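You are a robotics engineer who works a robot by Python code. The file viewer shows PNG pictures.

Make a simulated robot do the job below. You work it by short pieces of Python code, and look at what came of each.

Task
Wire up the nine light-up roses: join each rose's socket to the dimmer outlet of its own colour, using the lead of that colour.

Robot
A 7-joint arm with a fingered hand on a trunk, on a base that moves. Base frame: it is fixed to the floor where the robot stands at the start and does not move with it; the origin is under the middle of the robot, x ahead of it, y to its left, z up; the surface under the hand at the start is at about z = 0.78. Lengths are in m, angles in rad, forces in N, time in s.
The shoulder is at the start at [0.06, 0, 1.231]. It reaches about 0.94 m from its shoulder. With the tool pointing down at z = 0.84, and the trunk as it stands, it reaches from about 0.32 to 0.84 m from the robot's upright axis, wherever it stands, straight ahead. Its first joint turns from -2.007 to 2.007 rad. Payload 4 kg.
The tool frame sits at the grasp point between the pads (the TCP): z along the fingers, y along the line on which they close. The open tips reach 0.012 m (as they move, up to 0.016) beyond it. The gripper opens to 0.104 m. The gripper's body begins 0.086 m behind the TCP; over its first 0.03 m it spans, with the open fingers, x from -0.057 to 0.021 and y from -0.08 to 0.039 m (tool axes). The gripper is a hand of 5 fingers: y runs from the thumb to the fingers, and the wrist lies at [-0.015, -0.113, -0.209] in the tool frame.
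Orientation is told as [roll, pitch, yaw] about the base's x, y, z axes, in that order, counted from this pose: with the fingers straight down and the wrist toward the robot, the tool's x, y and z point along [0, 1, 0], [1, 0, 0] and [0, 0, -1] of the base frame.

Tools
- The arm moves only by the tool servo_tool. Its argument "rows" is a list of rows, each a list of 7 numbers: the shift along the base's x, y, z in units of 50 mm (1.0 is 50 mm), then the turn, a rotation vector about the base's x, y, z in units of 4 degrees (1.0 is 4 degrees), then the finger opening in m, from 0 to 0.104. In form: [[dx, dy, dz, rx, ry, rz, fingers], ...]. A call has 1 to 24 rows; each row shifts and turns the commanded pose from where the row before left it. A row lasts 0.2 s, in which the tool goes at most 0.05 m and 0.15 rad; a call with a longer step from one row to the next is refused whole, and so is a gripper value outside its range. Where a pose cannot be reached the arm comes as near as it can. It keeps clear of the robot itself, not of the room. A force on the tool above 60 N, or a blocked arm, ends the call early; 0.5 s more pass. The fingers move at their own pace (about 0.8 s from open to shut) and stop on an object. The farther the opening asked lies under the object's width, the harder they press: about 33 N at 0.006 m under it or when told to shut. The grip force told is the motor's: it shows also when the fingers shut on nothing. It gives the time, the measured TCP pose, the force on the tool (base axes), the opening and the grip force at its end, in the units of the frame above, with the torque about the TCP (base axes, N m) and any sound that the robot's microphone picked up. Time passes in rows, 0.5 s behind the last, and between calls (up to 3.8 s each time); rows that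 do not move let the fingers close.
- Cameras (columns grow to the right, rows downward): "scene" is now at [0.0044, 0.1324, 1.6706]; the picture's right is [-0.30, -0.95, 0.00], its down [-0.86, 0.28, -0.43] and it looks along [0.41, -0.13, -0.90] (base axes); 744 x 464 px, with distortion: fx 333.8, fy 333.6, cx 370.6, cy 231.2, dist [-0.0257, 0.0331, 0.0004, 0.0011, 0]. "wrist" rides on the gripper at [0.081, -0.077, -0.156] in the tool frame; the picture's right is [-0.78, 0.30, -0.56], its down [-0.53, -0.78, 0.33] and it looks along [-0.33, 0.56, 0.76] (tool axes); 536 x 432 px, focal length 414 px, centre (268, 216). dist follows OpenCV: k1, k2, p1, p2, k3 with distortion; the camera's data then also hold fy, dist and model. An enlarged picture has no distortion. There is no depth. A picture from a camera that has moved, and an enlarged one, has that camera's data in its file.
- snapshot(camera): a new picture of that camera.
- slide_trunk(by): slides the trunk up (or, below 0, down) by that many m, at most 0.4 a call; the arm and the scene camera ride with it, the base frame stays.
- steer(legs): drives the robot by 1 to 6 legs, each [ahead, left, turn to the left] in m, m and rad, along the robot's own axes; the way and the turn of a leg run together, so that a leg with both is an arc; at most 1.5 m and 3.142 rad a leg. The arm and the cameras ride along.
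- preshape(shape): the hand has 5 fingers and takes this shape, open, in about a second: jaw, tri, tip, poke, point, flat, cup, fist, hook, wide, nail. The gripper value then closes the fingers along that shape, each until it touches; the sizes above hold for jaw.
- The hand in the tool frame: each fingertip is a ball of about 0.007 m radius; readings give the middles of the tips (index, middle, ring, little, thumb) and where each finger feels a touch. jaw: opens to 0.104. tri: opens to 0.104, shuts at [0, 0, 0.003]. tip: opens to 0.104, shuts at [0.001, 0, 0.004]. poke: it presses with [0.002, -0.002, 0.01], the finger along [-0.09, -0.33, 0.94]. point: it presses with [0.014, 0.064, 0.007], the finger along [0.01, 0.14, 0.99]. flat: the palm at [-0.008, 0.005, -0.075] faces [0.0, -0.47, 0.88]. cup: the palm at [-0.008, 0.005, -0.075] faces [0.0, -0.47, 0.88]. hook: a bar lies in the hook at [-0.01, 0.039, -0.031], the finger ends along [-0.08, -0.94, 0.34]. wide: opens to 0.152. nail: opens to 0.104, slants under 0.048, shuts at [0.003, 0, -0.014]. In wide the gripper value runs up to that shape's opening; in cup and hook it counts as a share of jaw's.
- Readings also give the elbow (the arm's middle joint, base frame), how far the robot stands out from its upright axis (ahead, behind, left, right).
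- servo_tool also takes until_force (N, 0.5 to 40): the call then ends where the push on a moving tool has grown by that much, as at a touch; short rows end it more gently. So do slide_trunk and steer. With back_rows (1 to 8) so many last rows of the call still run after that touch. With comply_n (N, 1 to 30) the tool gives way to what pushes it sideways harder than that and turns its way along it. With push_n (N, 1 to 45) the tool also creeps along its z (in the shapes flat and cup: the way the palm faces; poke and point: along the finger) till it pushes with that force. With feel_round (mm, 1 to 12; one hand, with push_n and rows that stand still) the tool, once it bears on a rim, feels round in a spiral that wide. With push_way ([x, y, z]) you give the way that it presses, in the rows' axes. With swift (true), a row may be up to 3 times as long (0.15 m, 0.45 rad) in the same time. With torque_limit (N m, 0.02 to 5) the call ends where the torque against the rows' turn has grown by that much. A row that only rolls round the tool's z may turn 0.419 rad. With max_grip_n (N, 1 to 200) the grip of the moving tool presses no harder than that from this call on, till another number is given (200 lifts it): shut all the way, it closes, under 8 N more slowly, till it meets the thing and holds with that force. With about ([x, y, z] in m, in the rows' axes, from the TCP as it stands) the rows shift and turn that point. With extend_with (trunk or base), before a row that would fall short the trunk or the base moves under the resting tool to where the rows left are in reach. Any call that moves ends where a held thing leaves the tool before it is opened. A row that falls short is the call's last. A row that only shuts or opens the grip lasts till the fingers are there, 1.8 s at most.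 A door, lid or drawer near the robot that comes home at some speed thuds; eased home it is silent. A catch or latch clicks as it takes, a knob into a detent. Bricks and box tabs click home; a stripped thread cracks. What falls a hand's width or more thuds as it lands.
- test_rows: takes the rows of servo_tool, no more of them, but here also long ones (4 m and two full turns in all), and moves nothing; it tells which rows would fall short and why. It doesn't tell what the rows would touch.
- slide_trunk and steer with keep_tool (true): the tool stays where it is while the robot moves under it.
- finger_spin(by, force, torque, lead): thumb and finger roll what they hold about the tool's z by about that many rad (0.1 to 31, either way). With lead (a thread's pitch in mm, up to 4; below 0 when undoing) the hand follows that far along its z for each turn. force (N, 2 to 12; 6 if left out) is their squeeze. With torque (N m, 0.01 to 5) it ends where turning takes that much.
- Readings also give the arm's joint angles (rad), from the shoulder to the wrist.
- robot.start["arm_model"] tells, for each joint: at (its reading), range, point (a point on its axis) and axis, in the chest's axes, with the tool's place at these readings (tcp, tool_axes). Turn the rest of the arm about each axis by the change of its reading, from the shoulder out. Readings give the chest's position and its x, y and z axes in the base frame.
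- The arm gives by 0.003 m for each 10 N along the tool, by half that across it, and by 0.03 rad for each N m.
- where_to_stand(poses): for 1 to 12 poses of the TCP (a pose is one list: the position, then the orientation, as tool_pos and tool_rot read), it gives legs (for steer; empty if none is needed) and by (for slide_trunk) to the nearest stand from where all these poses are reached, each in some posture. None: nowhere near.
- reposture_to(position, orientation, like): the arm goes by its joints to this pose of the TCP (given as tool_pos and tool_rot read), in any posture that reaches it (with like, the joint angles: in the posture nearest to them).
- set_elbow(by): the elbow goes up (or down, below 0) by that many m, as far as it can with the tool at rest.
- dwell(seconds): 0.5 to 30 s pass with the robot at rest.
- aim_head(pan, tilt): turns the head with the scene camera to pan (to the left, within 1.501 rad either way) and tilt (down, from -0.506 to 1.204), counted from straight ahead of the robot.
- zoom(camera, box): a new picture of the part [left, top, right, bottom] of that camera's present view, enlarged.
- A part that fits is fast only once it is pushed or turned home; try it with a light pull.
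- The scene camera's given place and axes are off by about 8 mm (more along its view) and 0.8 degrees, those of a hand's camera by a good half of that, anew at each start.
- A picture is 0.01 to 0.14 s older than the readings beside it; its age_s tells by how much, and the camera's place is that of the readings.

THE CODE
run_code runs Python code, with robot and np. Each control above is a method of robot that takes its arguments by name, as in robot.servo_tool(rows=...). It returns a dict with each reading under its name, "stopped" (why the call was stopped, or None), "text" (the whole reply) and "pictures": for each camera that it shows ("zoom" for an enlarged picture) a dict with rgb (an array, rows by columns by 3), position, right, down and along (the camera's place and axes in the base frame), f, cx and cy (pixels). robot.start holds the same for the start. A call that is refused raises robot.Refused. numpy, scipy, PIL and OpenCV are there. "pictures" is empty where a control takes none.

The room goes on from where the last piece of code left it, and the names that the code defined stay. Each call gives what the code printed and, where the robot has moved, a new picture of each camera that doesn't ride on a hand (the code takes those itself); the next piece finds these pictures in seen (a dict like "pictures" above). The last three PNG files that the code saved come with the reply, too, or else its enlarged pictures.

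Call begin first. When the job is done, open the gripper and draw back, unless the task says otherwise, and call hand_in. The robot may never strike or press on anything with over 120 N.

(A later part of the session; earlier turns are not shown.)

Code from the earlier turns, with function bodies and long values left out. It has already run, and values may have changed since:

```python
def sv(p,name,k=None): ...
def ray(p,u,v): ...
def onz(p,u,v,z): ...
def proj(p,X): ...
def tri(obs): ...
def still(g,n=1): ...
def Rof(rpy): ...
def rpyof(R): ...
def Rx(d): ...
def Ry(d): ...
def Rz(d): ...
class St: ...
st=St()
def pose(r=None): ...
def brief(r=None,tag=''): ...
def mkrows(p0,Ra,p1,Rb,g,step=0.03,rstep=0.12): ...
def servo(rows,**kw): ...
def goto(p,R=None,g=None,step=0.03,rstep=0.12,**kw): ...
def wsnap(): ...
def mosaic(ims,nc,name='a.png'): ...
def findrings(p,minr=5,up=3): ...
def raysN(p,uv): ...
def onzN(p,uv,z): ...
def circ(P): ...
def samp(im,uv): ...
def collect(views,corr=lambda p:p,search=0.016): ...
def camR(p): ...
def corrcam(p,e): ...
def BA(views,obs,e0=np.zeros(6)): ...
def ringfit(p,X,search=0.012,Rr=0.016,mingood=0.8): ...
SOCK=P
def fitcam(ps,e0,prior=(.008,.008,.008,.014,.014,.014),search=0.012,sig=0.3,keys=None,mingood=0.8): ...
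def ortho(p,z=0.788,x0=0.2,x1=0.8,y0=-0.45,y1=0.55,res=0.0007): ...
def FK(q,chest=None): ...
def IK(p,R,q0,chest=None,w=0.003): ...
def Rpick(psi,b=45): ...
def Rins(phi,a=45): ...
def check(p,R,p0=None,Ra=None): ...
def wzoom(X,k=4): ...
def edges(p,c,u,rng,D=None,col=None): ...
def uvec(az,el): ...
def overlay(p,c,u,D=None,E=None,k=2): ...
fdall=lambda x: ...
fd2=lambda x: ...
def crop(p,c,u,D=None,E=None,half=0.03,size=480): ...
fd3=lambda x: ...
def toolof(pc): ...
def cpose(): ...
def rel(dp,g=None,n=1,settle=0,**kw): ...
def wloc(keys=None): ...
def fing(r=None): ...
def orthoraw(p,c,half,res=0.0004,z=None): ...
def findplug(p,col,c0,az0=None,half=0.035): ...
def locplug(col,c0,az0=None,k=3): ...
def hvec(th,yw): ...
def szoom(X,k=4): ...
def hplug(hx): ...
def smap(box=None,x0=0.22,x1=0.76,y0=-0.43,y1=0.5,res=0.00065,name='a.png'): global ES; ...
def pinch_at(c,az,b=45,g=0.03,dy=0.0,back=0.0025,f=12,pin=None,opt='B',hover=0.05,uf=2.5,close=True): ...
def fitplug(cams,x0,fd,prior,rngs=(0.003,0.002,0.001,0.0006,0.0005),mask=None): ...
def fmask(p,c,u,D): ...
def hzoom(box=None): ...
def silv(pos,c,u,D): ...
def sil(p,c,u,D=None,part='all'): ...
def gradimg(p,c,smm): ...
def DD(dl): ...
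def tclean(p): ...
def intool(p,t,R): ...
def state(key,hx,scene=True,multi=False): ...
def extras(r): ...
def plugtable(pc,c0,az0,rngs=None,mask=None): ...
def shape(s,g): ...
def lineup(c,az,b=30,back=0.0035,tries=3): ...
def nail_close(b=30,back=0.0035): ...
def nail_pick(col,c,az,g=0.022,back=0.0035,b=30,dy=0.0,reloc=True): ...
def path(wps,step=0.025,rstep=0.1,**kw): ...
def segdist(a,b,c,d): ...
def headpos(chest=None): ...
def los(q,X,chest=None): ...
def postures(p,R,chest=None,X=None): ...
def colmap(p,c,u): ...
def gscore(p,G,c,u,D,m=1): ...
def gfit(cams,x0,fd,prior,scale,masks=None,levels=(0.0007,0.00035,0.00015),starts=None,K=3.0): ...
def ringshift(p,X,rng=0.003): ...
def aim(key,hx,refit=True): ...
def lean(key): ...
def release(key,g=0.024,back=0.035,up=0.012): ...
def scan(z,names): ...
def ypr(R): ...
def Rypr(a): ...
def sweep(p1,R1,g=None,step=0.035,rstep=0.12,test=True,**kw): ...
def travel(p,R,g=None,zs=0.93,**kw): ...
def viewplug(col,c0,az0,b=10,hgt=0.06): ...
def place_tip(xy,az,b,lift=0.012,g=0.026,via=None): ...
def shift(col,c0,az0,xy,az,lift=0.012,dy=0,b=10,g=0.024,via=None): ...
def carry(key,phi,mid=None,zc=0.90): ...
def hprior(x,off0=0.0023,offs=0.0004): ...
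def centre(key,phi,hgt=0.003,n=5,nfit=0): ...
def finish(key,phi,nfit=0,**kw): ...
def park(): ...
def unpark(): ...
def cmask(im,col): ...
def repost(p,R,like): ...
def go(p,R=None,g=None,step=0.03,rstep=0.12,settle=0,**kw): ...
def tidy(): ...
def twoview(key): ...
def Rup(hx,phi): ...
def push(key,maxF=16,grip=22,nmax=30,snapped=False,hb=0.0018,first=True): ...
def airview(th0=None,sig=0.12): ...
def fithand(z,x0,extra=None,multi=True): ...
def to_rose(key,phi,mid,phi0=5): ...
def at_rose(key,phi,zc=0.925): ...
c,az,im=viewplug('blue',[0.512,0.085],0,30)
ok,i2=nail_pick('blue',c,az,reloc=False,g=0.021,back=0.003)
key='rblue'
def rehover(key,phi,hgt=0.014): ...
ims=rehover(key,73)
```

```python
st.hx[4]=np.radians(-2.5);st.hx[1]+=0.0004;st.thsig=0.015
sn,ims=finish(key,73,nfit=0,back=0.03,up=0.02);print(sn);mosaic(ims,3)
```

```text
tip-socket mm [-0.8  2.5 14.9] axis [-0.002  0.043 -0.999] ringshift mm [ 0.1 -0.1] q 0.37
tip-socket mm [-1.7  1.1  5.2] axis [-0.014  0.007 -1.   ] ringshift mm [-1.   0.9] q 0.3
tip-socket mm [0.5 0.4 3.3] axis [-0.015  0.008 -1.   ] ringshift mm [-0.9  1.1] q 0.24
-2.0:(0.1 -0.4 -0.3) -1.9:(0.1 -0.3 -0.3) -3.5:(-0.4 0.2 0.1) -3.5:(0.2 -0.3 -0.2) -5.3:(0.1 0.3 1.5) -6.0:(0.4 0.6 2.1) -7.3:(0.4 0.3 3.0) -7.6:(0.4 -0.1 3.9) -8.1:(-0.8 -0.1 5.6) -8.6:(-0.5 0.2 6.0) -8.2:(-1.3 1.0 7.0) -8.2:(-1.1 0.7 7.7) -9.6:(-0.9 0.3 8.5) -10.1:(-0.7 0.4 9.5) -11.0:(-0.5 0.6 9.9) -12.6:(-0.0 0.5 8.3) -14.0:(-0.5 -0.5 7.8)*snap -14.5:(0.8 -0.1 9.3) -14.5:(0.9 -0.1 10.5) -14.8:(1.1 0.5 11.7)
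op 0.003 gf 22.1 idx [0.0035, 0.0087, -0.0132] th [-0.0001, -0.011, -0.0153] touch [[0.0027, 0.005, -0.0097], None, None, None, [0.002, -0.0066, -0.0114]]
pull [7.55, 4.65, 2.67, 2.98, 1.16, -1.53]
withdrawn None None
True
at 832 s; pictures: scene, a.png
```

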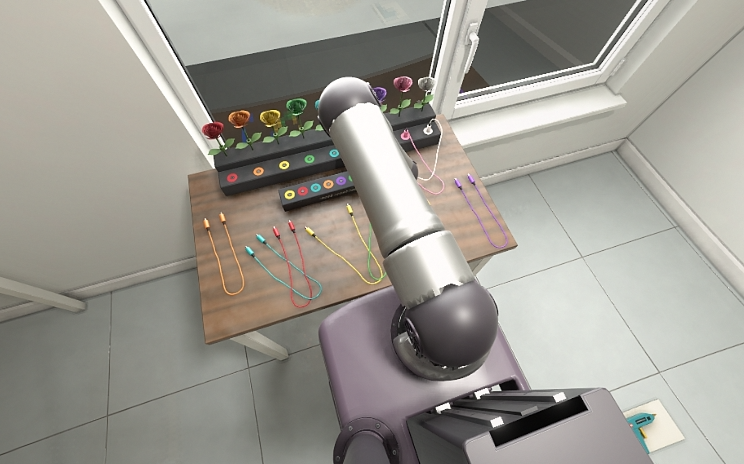

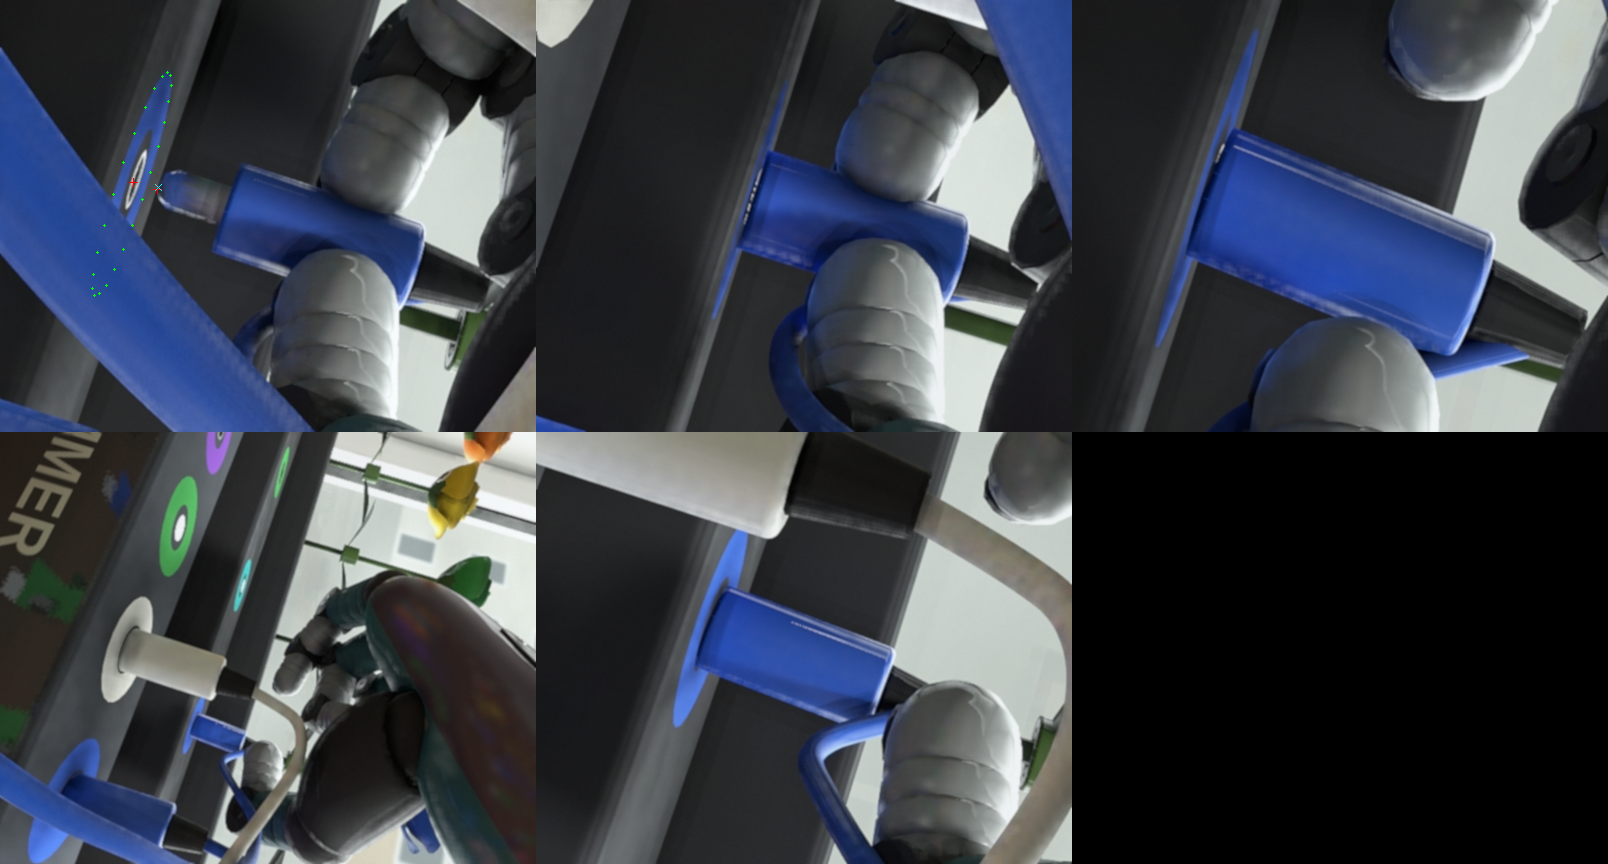

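```python
def leave(d1=(-0.005,0.005,0.04),d2=(-0.01,0.0,0.06),name='b.png'):
    r=rel(d1,n=5,until_force=2.5);print(r['stopped'],r.get('touch'));i0=wsnap()[0]['rgb']
    if r['stopped']: mosaic([i0],1,name);return False
    r=rel(d2,n=6,until_force=2.5);print(r['stopped'],r.get('touch'));i1=wsnap()[0]['rgb']
    mosaic([i0,i1],2,name);return not r['stopped']
if leave(): park();zmap=smap(y1=0.25)
```

```text
None None
None None
at 845 s; pictures: scene, b.png, a.png
```

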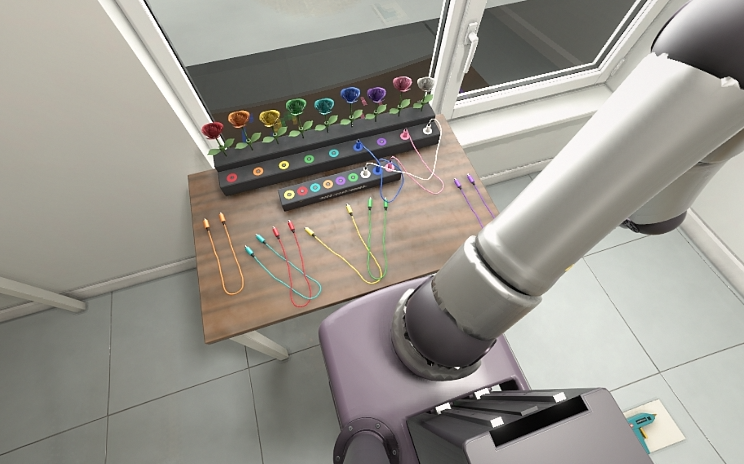

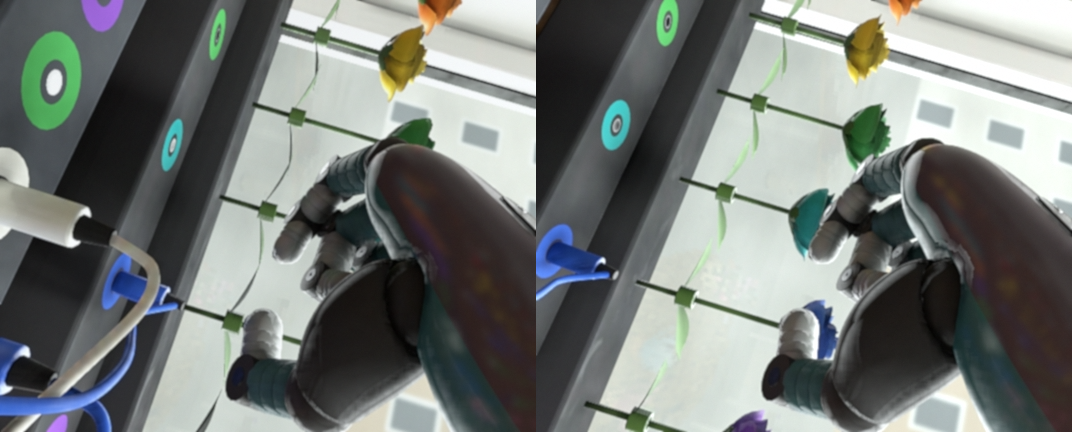

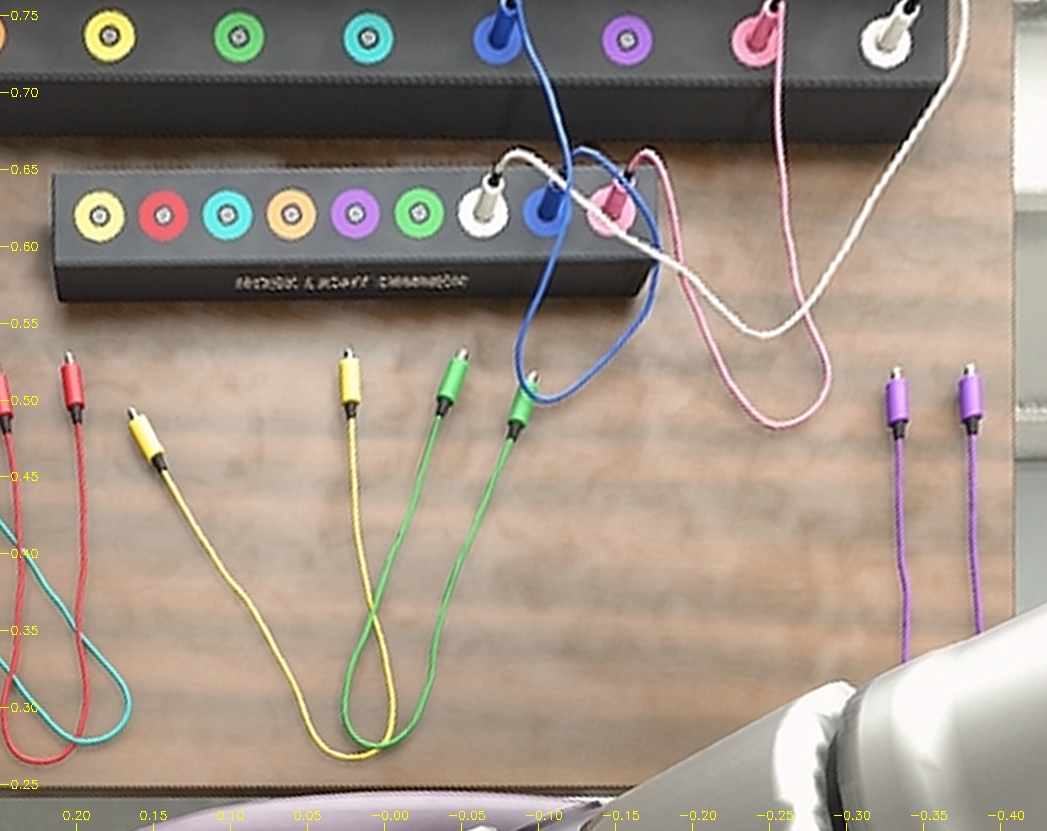

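```python
unpark();shape('tip',0.04)
c,az,im=viewplug('green',[0.497,-0.09],np.radians(-18),hgt=0.09);tidy();i1=wsnap()[0]['rgb']
ok=pinch_at(c,az,b=15,g=0.023,hover=0.08,f=7,back=0.003);i2=wsnap()[0]['rgb'];ims=[im,i1,i2]
if ok and st.r.get('touch'): ok=place_tip([0.445,-0.15],np.radians(-20),15,lift=0.006,via=[[0.462,-0.10]]);ims.append(wsnap()[0]['rgb'])
mosaic(ims,2)
```

```text
plug green [ 0.4948 -0.0884  0.7876] az -18.0 inl 40.9 seed [ 0.4889 -0.0866] -3.8 area 197 rings 0
elbow up [-0.92, 1.487, -1.038, 1.794, 0.846, 0.684, 1.595] -> [-0.365, 1.058, -0.293, 1.792, -0.688, 0.62, 2.758]
down at [-0.9238 -0.0283  2.4391] []
op 0.0222 gf 0.1 idx [0.0004, 0.0191, 0.0047] th [-0.0005, -0.019, 0.0028] touch None
op 0.0042 gf 6.9 idx [0.0006, 0.008, 0.0044] th [0.0002, -0.0133, 0.0025] touch [[0.0008, 0.004, 0.0057], None, None, None, [-0.0016, -0.0091, 0.0057]]
op 0.0035 gf 7.1 idx [0.0021, 0.0075, 0.0042] th [0.0002, -0.0133, 0.0025] touch [[0.0015, 0.0041, 0.0063], None, None, None, [-0.0002, -0.0079, 0.0047]]
at 873 s; pictures: scene, a.png
```

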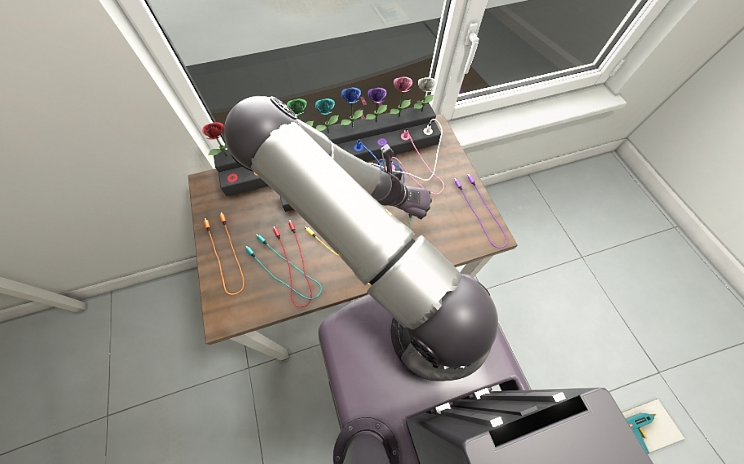

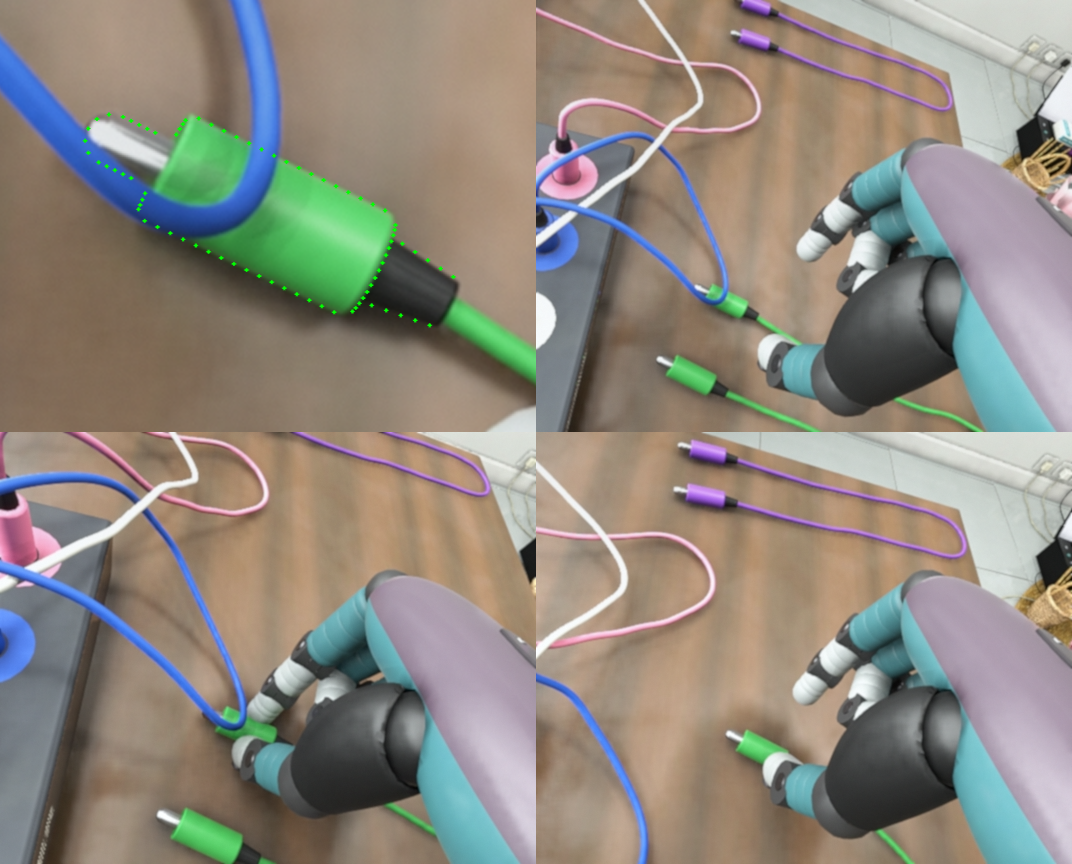

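```python
def fixposture(R=None,y=None):
    t,Ra=cpose();R=Ra if R is None else R;p=np.array([0.44,t[1] if y is None else y,1.02])
    sweep([t[0],t[1],max(t[2],0.96)],Ra);sweep(p,Ra)
    az=-np.arctan2(p[1],p[0]);best=None
    for s5,s7 in ((0.7,0.8),(1.5,0.0),(0,0),(-0.8,-0.5)):
        q,e=IK(p,R,[az-0.3,0.8,-0.2,2.1,s5,-0.7,s7])
        if e<0.002 and q[5]<0:
            cst=abs(q[4])+0.7*abs(q[6])+abs(q[2])
            if best is None or cst<best[0]:best=(cst,q)
    st.r=robot.reposture_to(position=list(map(float,p)),orientation=list(map(float,rpyof(R))),like=list(map(float,best[1])));brief()
def goodposture():
    q=st.r['joint angles']
    if q[5]>0: fixposture()
brief();goodposture();shape('nail',0.04)
c,az,im=viewplug('green',[0.447,-0.151],np.radians(-22),30);tidy();ims=[im]
st.thsig=0.02
ok,i2=nail_pick('green',c,az,reloc=False,g=0.021,back=0.003);print(ok);brief();ims+=i2
def twoview(key):
    st.th0=np.radians(27.5);st.thsig=0.1;st.hx,t,R,err,ims=state(key,st.hx,multi=True);st.th0=st.hx[3];st.thsig=0.01;return ims
if ok:
    key='dgreen';carry(key,12,mid=[0.50,-0.03,0.92]);ims+=twoview(key)
mosaic(ims,3)
```

```text
t 873.2 p [0.4454, -0.1519, 0.8334] rot [0.262, -0.005, -1.916] F [-0.4, -0.1, 0.3] op 0.0268 gf 0.1 q [-0.513, 1.326, -0.625, 1.881, -0.26, 0.22, 2.532] 
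 t 880.0 p [0.44, -0.1524, 1.0203] rot [0.264, -0.005, -1.916] F [-0.1, 0.3, -0.1] op 0.0268 gf 0.0 q [0.096, 0.571, 0.04, 2.084, 2.032, -0.822, -0.276] 
plug green [ 0.4501 -0.1513  0.7876] az -23.1 inl 50.6 seed [ 0.4505 -0.1517] -23.4 area 358 rings 0
down at [ 2.2338  0.195  -0.0656] []
op 0.0216 gf 0.1 idx [0.0034, 0.018, -0.0138] th [0.0027, -0.0195, -0.0147] touch [None, None, None, None, [-0.0011, -0.0211, -0.0076]]
lineup: along -1.6 left -0.1 yaw -0.1 score 65.2
op 0.0063 gf 5.2 idx [0.0042, 0.01, -0.0132] th [0.0033, -0.0127, -0.0148] touch [[0.0032, 0.0039, -0.0127], None, None, None, [0.0035, -0.0071, -0.0135]]
inhand c [  3.7  -1.5 -11.5] th 29.3 yw -1.8 dl 0.02 tip [23.  -2.2 -0.6] score 45.9 prior [-1.1 -0.1 -0.3 -0.6  0.2]
True
 t 894.2 p [0.4532, -0.1538, 0.7959] rot [0.518, 0.001, -1.977] F [-0.3, -0.7, -0.2] op 0.0063 gf 5.2 q [-0.099, 1.323, -0.11, 1.854, 1.415, -0.702, 0.831] 
op 0.0063 gf 6.2 idx [0.0042, 0.01, -0.0132] th [0.0033, -0.0127, -0.0148] touch [[0.0028, 0.0034, -0.0124], None, None, None, [0.0031, -0.0074, -0.0141]]
op 0.0063 gf 5.4 idx [0.0029, 0.0091, -0.0129] th [0.0037, -0.0136, -0.0155] touch [[0.0029, 0.0046, -0.0114], None, None, None, [0.0032, -0.0072, -0.0133]]
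 t 905.9 p [0.6, -0.0287, 0.8534] rot [-1.056, -0.031, 0.21] F [0.16, -0.56, 0.08] op 0.0063 gf 5.4 q [-0.48, 1.365, -0.216, 1.613, 1.117, -0.923, -1.274] 
inhand c [  4.2  -1.6 -11.5] th 25.9 yw -0.0 dl -0.18 tip [24.2 -1.6 -1.8] score 52.8 prior [-0.1 -0.7 -0.  -0.3 -1.2]
tip-socket mm [-0.3  0.5 12.8] axis [ 0.019  0.069 -0.997] rings 8 0.31 5
at 906 s; pictures: scene, a.png
```

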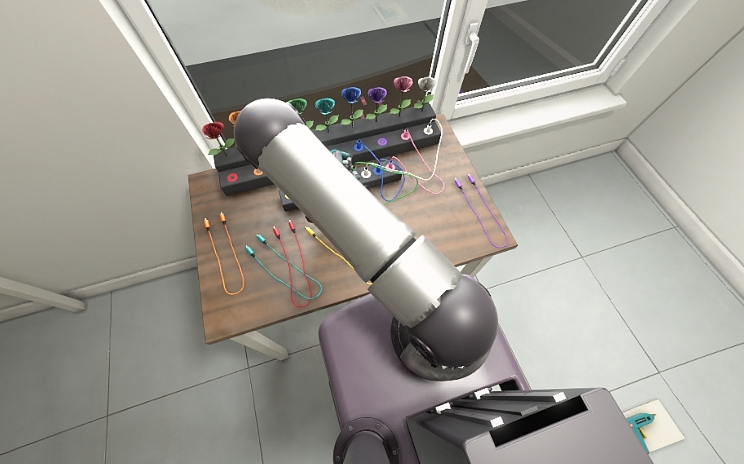

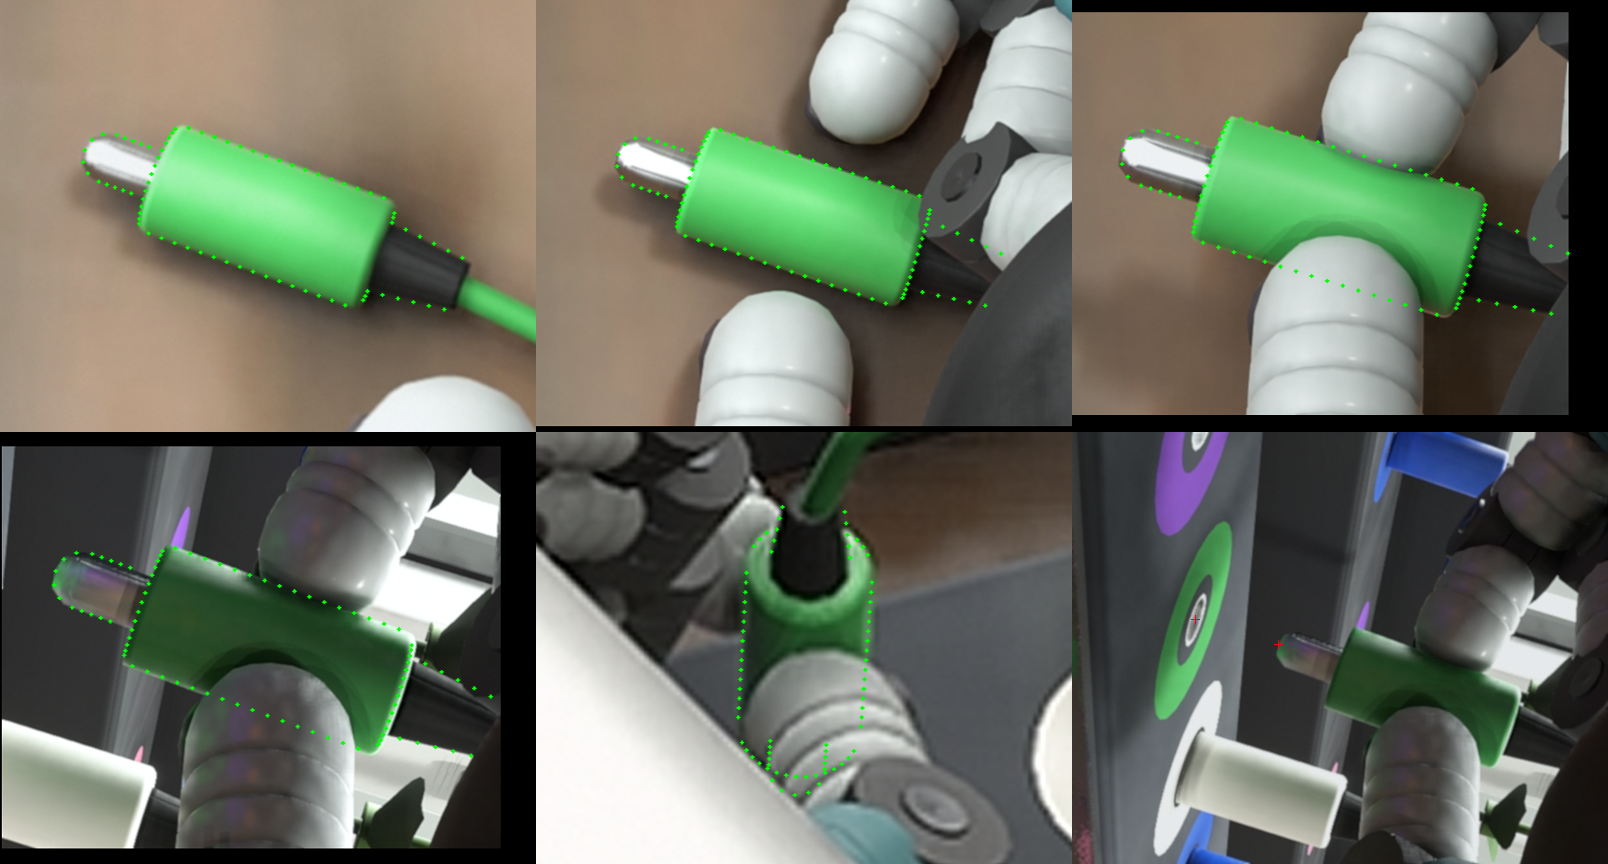

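```python
sn,ims=finish(key,12);print(sn);mosaic(ims,3,'c.png')
if sn and leave((-0.005,0.005,0.04),(-0.01,0,0.07)): park();zmap=smap()
```

```text
tip-socket mm [-0.1  0.9 12.8] axis [ 0.016  0.068 -0.998] ringshift mm [ 0.3 -0. ] q 0.29
tip-socket mm [-1.7  1.5  4.6] axis [ 0.     0.022 -1.   ] ringshift mm [ 0.3 -0.3] q 0.29
tip-socket mm [-1.1  0.7  2.7] axis [ 0.002  0.02  -1.   ] ringshift mm [ 1.8 -0. ] q 0.28
tip-socket mm [ 1.4 -1.8  2.7] axis [ 0.001  0.021 -1.   ] ringshift mm [ 0.2 -0.8] q 0.3
tip-socket mm [-0.6 -0.2  3.2] axis [ 0.002  0.022 -1.   ] ringshift mm [ 0.3 -0.8] q 0.29
-1.1:(0.1 -0.1 -0.5) -3.7:(0.1 -0.3 -0.3) -3.2:(0.4 -0.2 0.2) -5.6:(0.0 0.2 -0.3) -6.7:(-0.3 1.7 1.7) -6.9:(-0.6 -0.6 1.8) -5.9:(-0.6 0.2 3.4) -6.2:(-1.4 -0.5 4.1) -6.3:(-1.4 -0.6 4.6) -8.5:(-1.2 -1.4 5.0) -10.4:(-1.5 -2.0 6.7) -10.5:(-1.0 -0.4 7.1) -9.6:(-2.3 -1.1 8.8) -11.2:(-1.5 -2.6 10.1) -11.2:(-1.2 -2.1 10.4) -14.1:(-1.5 -1.5 7.9)*snap -14.4:(-1.3 -2.4 8.5) -14.5:(-0.7 -2.0 10.5) -14.7:(-0.9 -3.1 12.0)
op 0.0045 gf 22.2 idx [0.0043, 0.0084, -0.0135] th [0.0025, -0.012, -0.015] touch [[0.0027, 0.0045, -0.0094], None, None, None, [0.0038, -0.0079, -0.0106]]
pull [5.19, 2.71, 1.18, -0.02, -2.45]
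withdrawn None None
True
None None
None None
at 948 s; pictures: scene, c.png, b.png, a.png
```

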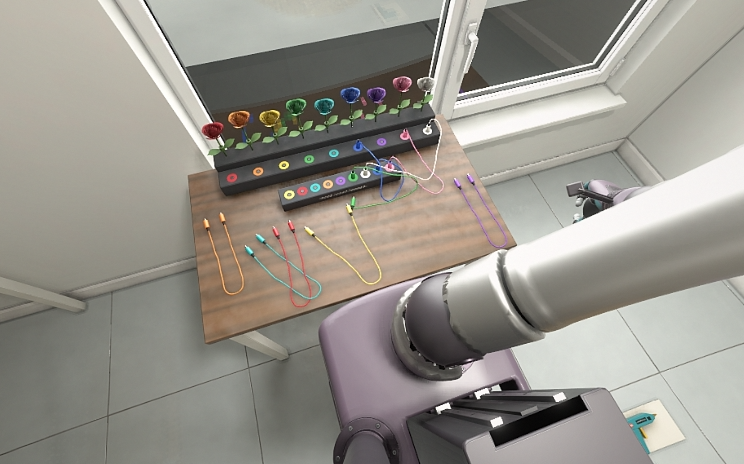

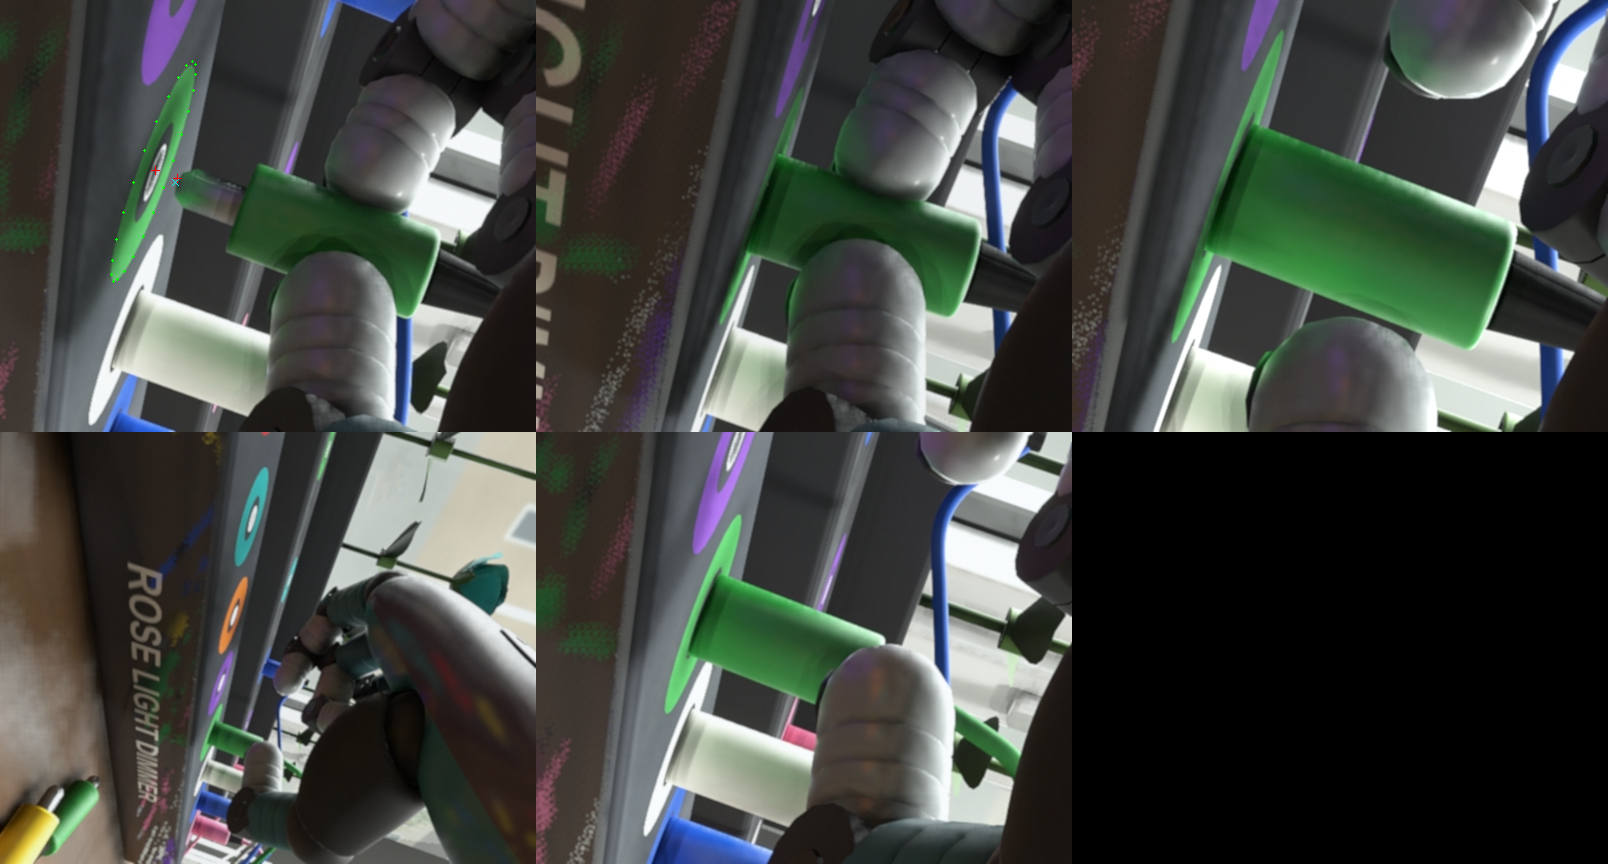

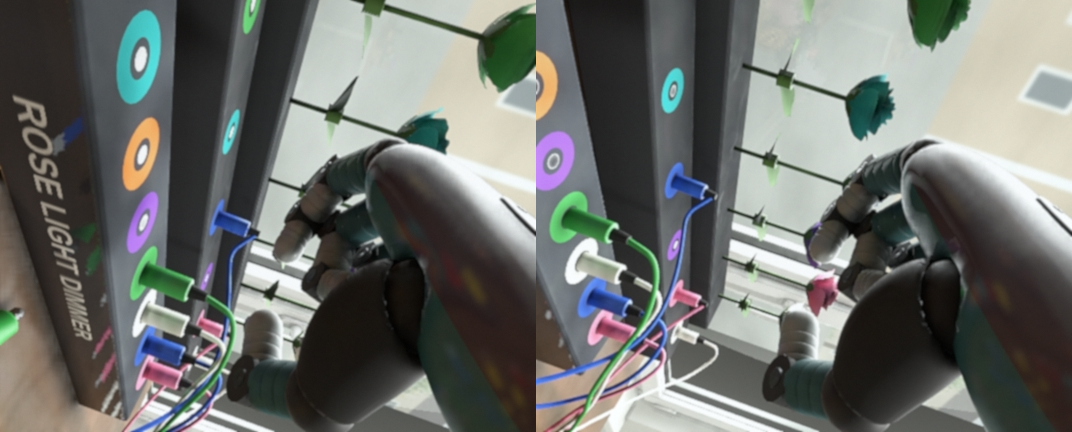

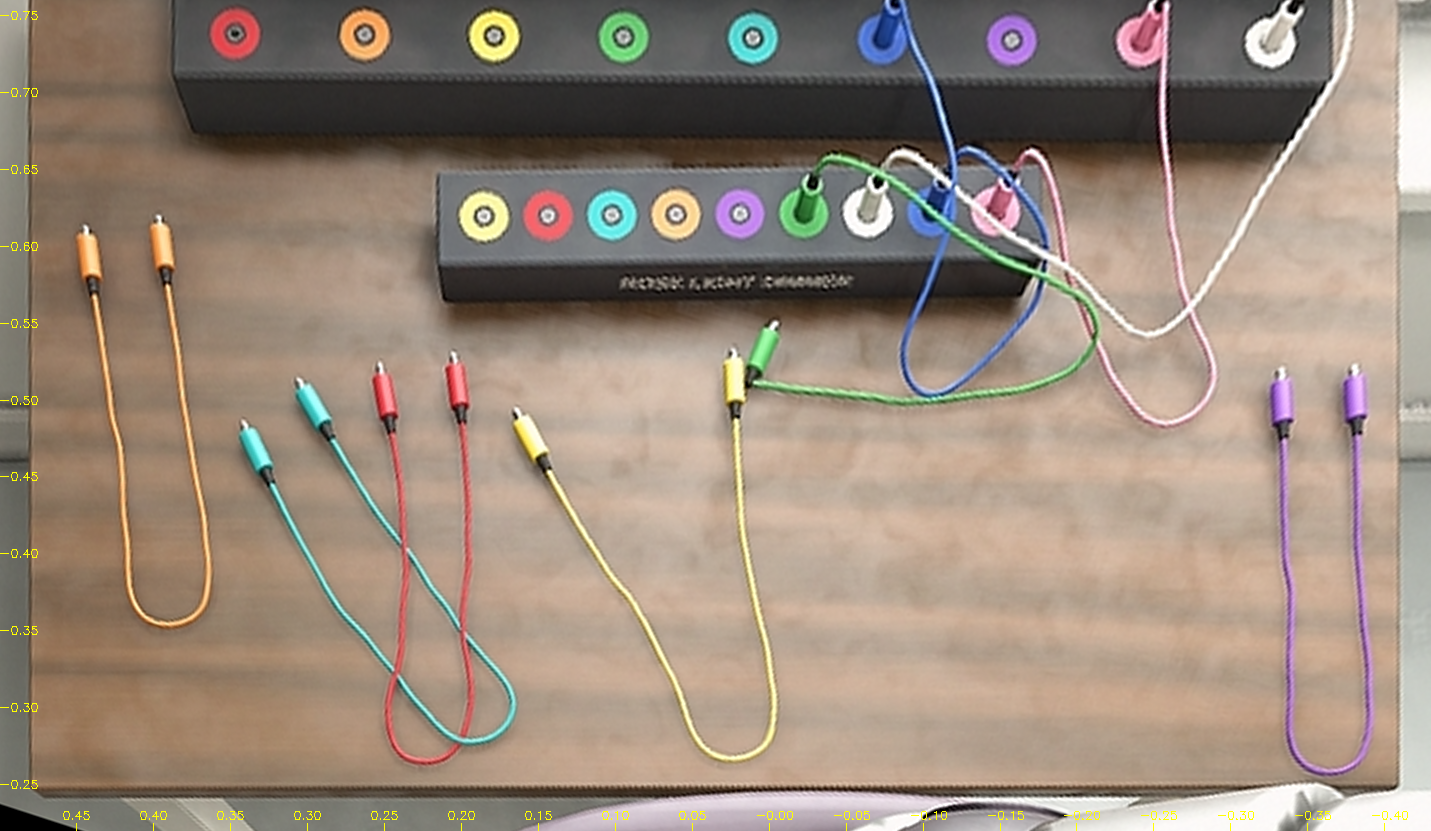

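```python
unpark();shape('tip',0.04)
c,az,im=viewplug('green',[0.532,0.003],np.radians(-25),b=15,hgt=0.07);tidy()
ok=pinch_at(c,az,b=15,g=0.022,dy=-0.004,hover=0.04,f=7,back=-0.003);ims=[im,wsnap()[0]['rgb']]
if ok and st.r.get('touch'): ok=place_tip([0.41,-0.075],np.radians(10),15,lift=0.02);ims.append(wsnap()[0]['rgb'])
brief();goodposture()
ok,i2=shift('purple',[0.497,-0.333],3,[0.455,-0.30],10,lift=0.006,b=15);print(ok);brief()
mosaic(ims+i2,3,'b.png')
park();zmap=smap()
```

```text
plug green [0.5305 0.0051 0.7876] az -24.5 inl 55.7 seed [0.5305 0.0047] -23.3 area 352 rings 3
elbow up [-0.55, 1.187, -0.288, 1.543, 2.695, -0.831, -0.281] -> [-0.452, 1.166, -0.155, 1.543, 2.529, -0.878, -0.175]
down at [-1.0088 -0.2323  2.3297] ['dpurple', 'dgreen', 'dwhite']
op 0.0212 gf 0.1 idx [0.0005, 0.0175, 0.0044] th [-0.0002, -0.0193, 0.0027] touch None
op 0.008 gf 6.9 idx [0.001, 0.0099, 0.0029] th [-0.0006, -0.011, 0.0024] touch [[0.0005, 0.0059, 0.0048], None, None, None, [-0.0012, -0.0058, 0.0039]]
op 0.008 gf 7.4 idx [0.001, 0.0099, 0.0029] th [0.0008, -0.011, 0.003] touch [[0.0014, 0.0049, 0.0053], None, None, None, [-0.0002, -0.0067, 0.0051]]
 t 975.8 p [0.4078, -0.0749, 0.8324] rot [0.258, 0.001, -1.397] F [0.1, -0.3, 0.1] op 0.0286 gf 0.0 q [-1.171, 1.738, -0.913, 2.162, 2.258, 0.469, 0.213] 
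 t 981.4 p [0.4404, -0.0731, 1.0196] rot [0.255, -0.004, -1.397] F [-0.1, -0.4, 0.4] op 0.0286 gf 0.1 q [-0.061, 0.489, 0.033, 2.274, 1.648, -0.642, -0.204] 
plug purple [ 0.4965 -0.3318  0.7876] az 2.7 inl 59.6 seed [ 0.4967 -0.3319] 4.0 area 364 rings 0
down at [0.9804 0.7766 3.078 ] []
op 0.0218 gf 0.2 idx [0.0004, 0.0196, 0.0046] th [-0.0002, -0.0197, 0.0033] touch None
op 0.0066 gf 6.9 idx [0.0016, 0.009, 0.003] th [-0.0007, -0.0122, 0.0033] touch [[0.0006, 0.0044, 0.0046], None, None, None, [-0.0004, -0.0077, 0.0057]]
op 0.0066 gf 7.1 idx [0.0016, 0.009, 0.003] th [-0.0007, -0.0122, 0.0033] touch [[0.0006, 0.0053, 0.005], None, None, None, [0.0, -0.0067, 0.004]]
True
 t 1000.3 p [0.4548, -0.3021, 0.8321] rot [0.263, 0.002, -1.405] F [-0.2, 0.2, 0.2] op 0.0256 gf 0.2 q [0.59, 1.15, 0.009, 1.857, 0.586, -0.576, 0.297]
at 1013 s; pictures: scene, b.png, a.png
```

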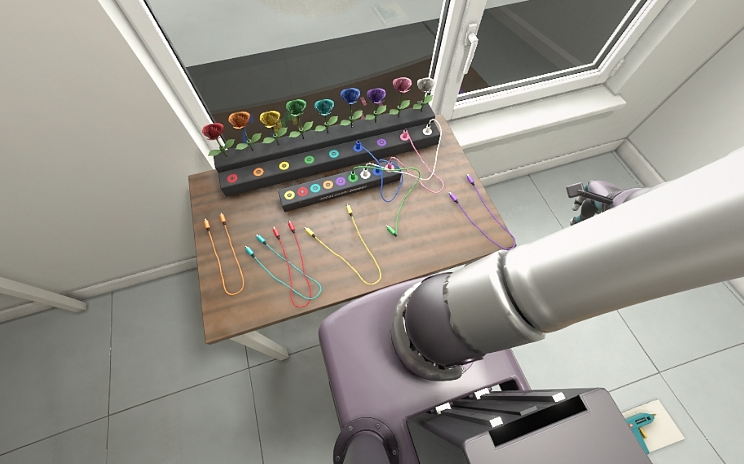

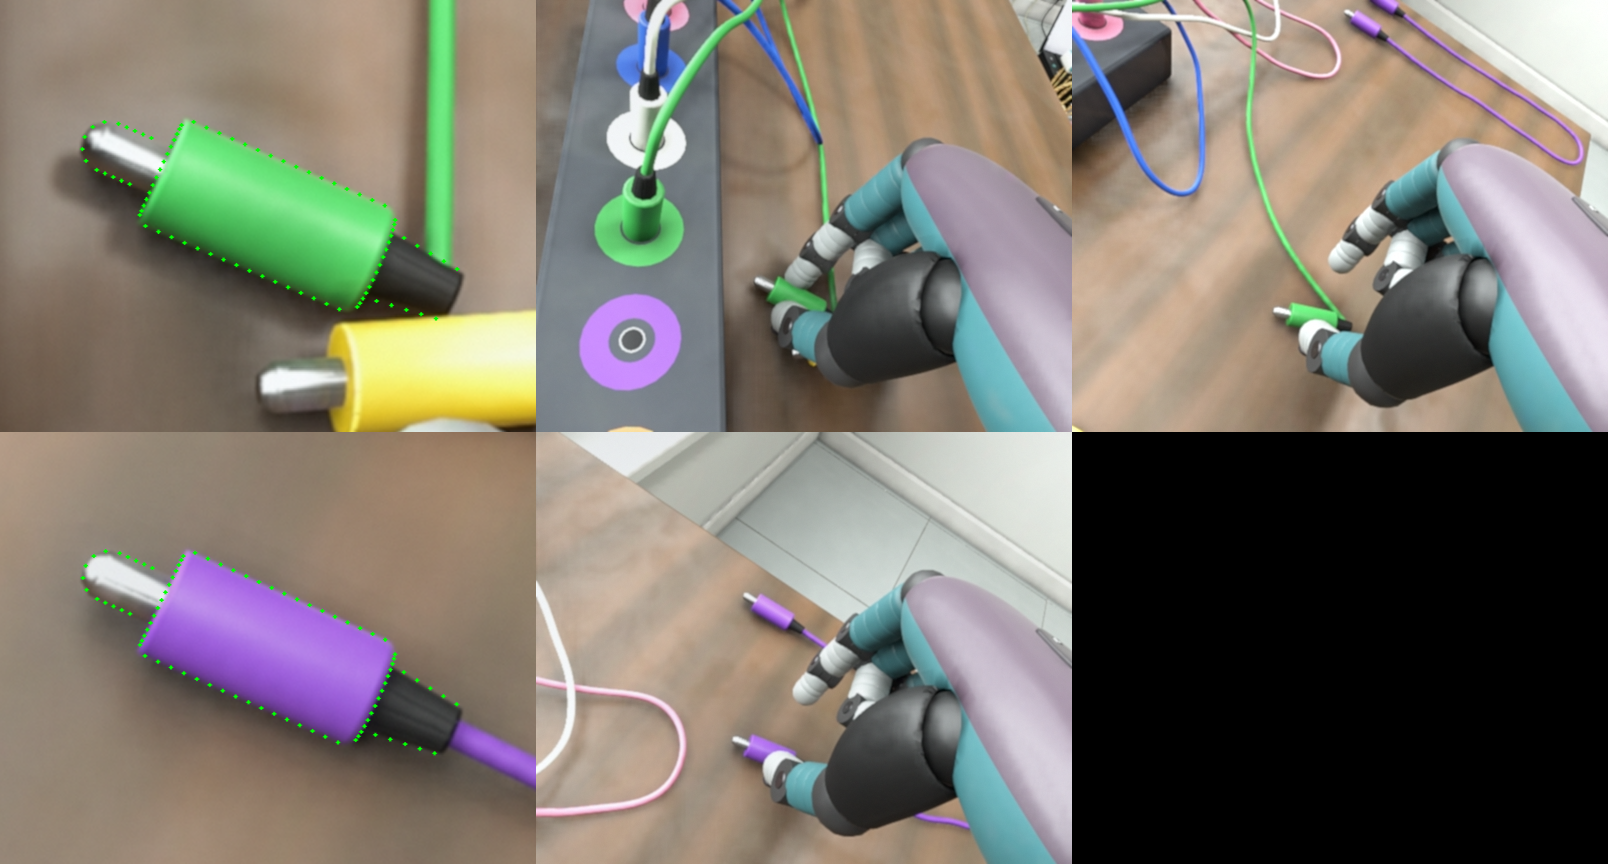

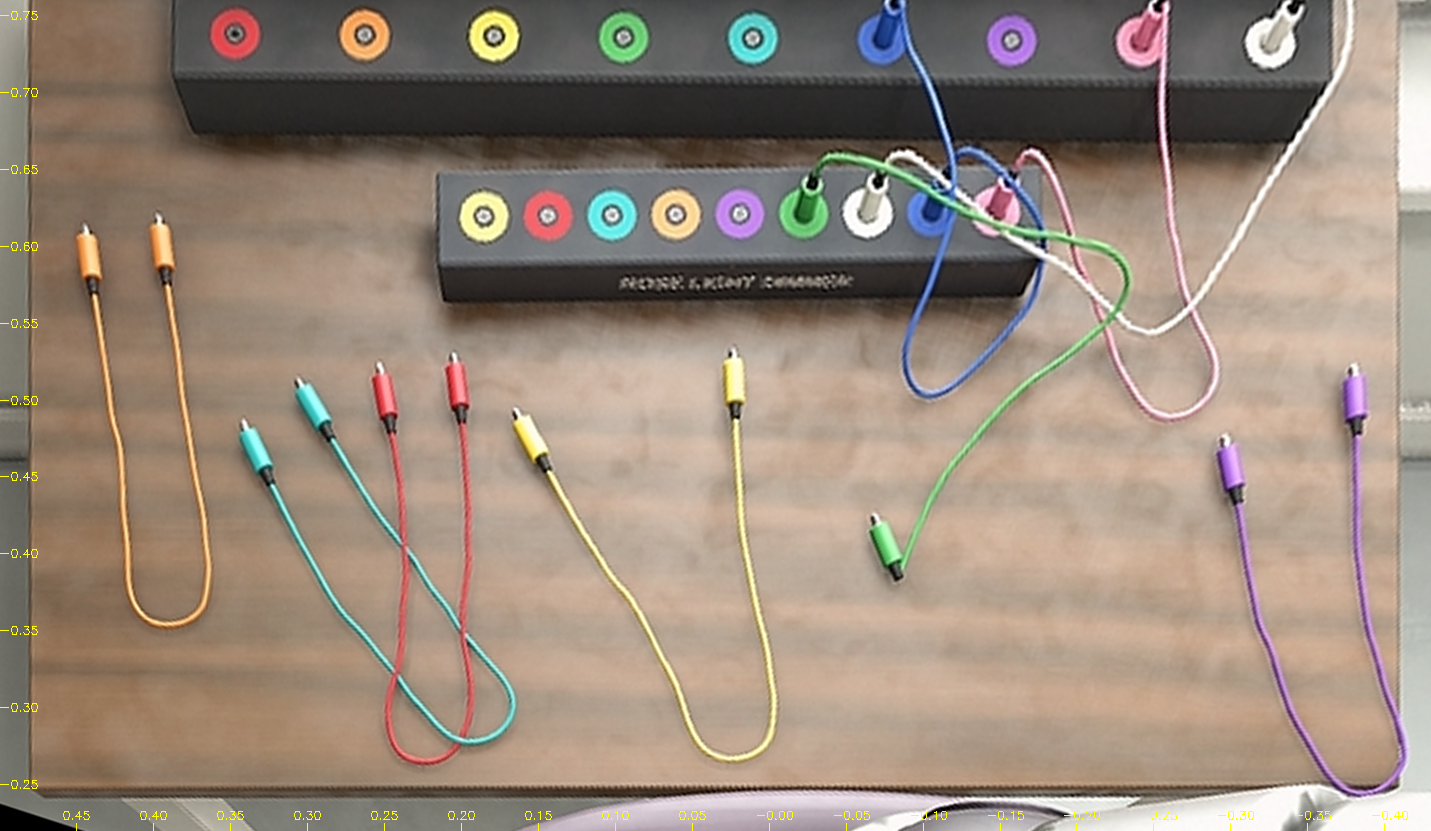

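```python
shape('nail',0.04)
c,az,im=viewplug('purple',[0.501,-0.381],np.radians(2),30);tidy();brief();ims=[im]
st.thsig=0.02
ok,i2=nail_pick('purple',c,az,reloc=False,g=0.021,back=0.003);print(ok);ims=i2[1:]
if ok:
    key='rpurple';ims+=to_rose(key,73,[0.55,-0.27,0.94],phi0=10)
    sweep([0.62,-0.20,0.955],Rins(45,60),step=0.025)
    ims+=at_rose(key,73,zc=0.955)
mosaic(ims,3)
```

```text
plug purple [ 0.4979 -0.3808  0.7876] az 3.1 inl 50.3 seed [ 0.4986 -0.381 ] 4.2 area 371 rings 0
elbow up [-0.026, 1.531, -0.887, 1.77, 2.843, 0.613, -0.953] -> [-0.016, 1.511, -0.873, 1.773, 2.848, 0.607, -0.984]
 t 1021.4 p [0.479, -0.3674, 0.847] rot [0.524, -0.001, -1.537] F [-0.2, 0.4, 0.7] op 0.0409 gf 0.0 q [-0.016, 1.511, -0.873, 1.773, 2.848, 0.607, -0.984] 
down at [-0.2754  0.6473  0.9133] []
op 0.0201 gf 0.0 idx [0.0026, 0.0183, -0.0129] th [0.0021, -0.0179, -0.0151] touch None
lineup: along 1.8 left -0.1 yaw 0.2 score 71.7
lineup: along -0.5 left -1.4 yaw 0.3 score 70.0
op 0.006 gf 5.5 idx [0.0042, 0.0093, -0.0126] th [0.0036, -0.013, -0.015] touch [[0.0024, 0.0035, -0.0125], None, None, None, [0.0038, -0.0064, -0.0142]]
inhand c [  4.3  -1.5 -11. ] th 29.1 yw -1.7 dl 0.06 tip [23.7 -2.2 -0.2] score 49.5 prior [-0.5 -0.1 -0.3 -0.8  0.4]
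True
TEST: would fall short: row 24 (row 24: the arm would meet the robot's body; short by 0.006 m and 0.105 rad; another posture of the arm reaches the last pose; with extend_with the robot looks for a place from which the rows are in reach)
fingertips at the last pose, as now bent (base frame): [[0.556, -0.256, 0.942], [0.539, -0.225, 0.975], [0.538, -0.229, 0.994], [0.536, -0.23, 1.006], [0.534, -0.258, 0.943]]
Traceback (most recent call last):
  File "code88", line 7, in <module>
    key='rpurple';ims+=to_rose(key,73,[0.55,-0.27,0.94],phi0=10)
                       ~~~~~~~^^^^^^^^^^^^^^^^^^^^^^^^^^^^^^^^^^
  File "code74", line 19, in to_rose
    sweep([t[0],t[1],0.87],R,step=0.02);sweep(mid,Rins(phi0,60),step=0.025,rstep=0.1);servo(still(0,2));fing();ims=airview()
                                        ~~~~~^^^^^^^^^^^^^^^^^^^^^^^^^^^^^^^^^^^^^^^^
  File "code58", line 15, in sweep
    if not tt.startswith('every row'): print('TEST:',tt);raise RuntimeError('unreachable')
                                                         ^^^^^^^^^^^^^^^^^^^^^^^^^^^^^^^^^
RuntimeError: unreachable
at 1035 s; pictures: scene, 1730_zoom.png, 1736_zoom.png, 1741_zoom.png
```

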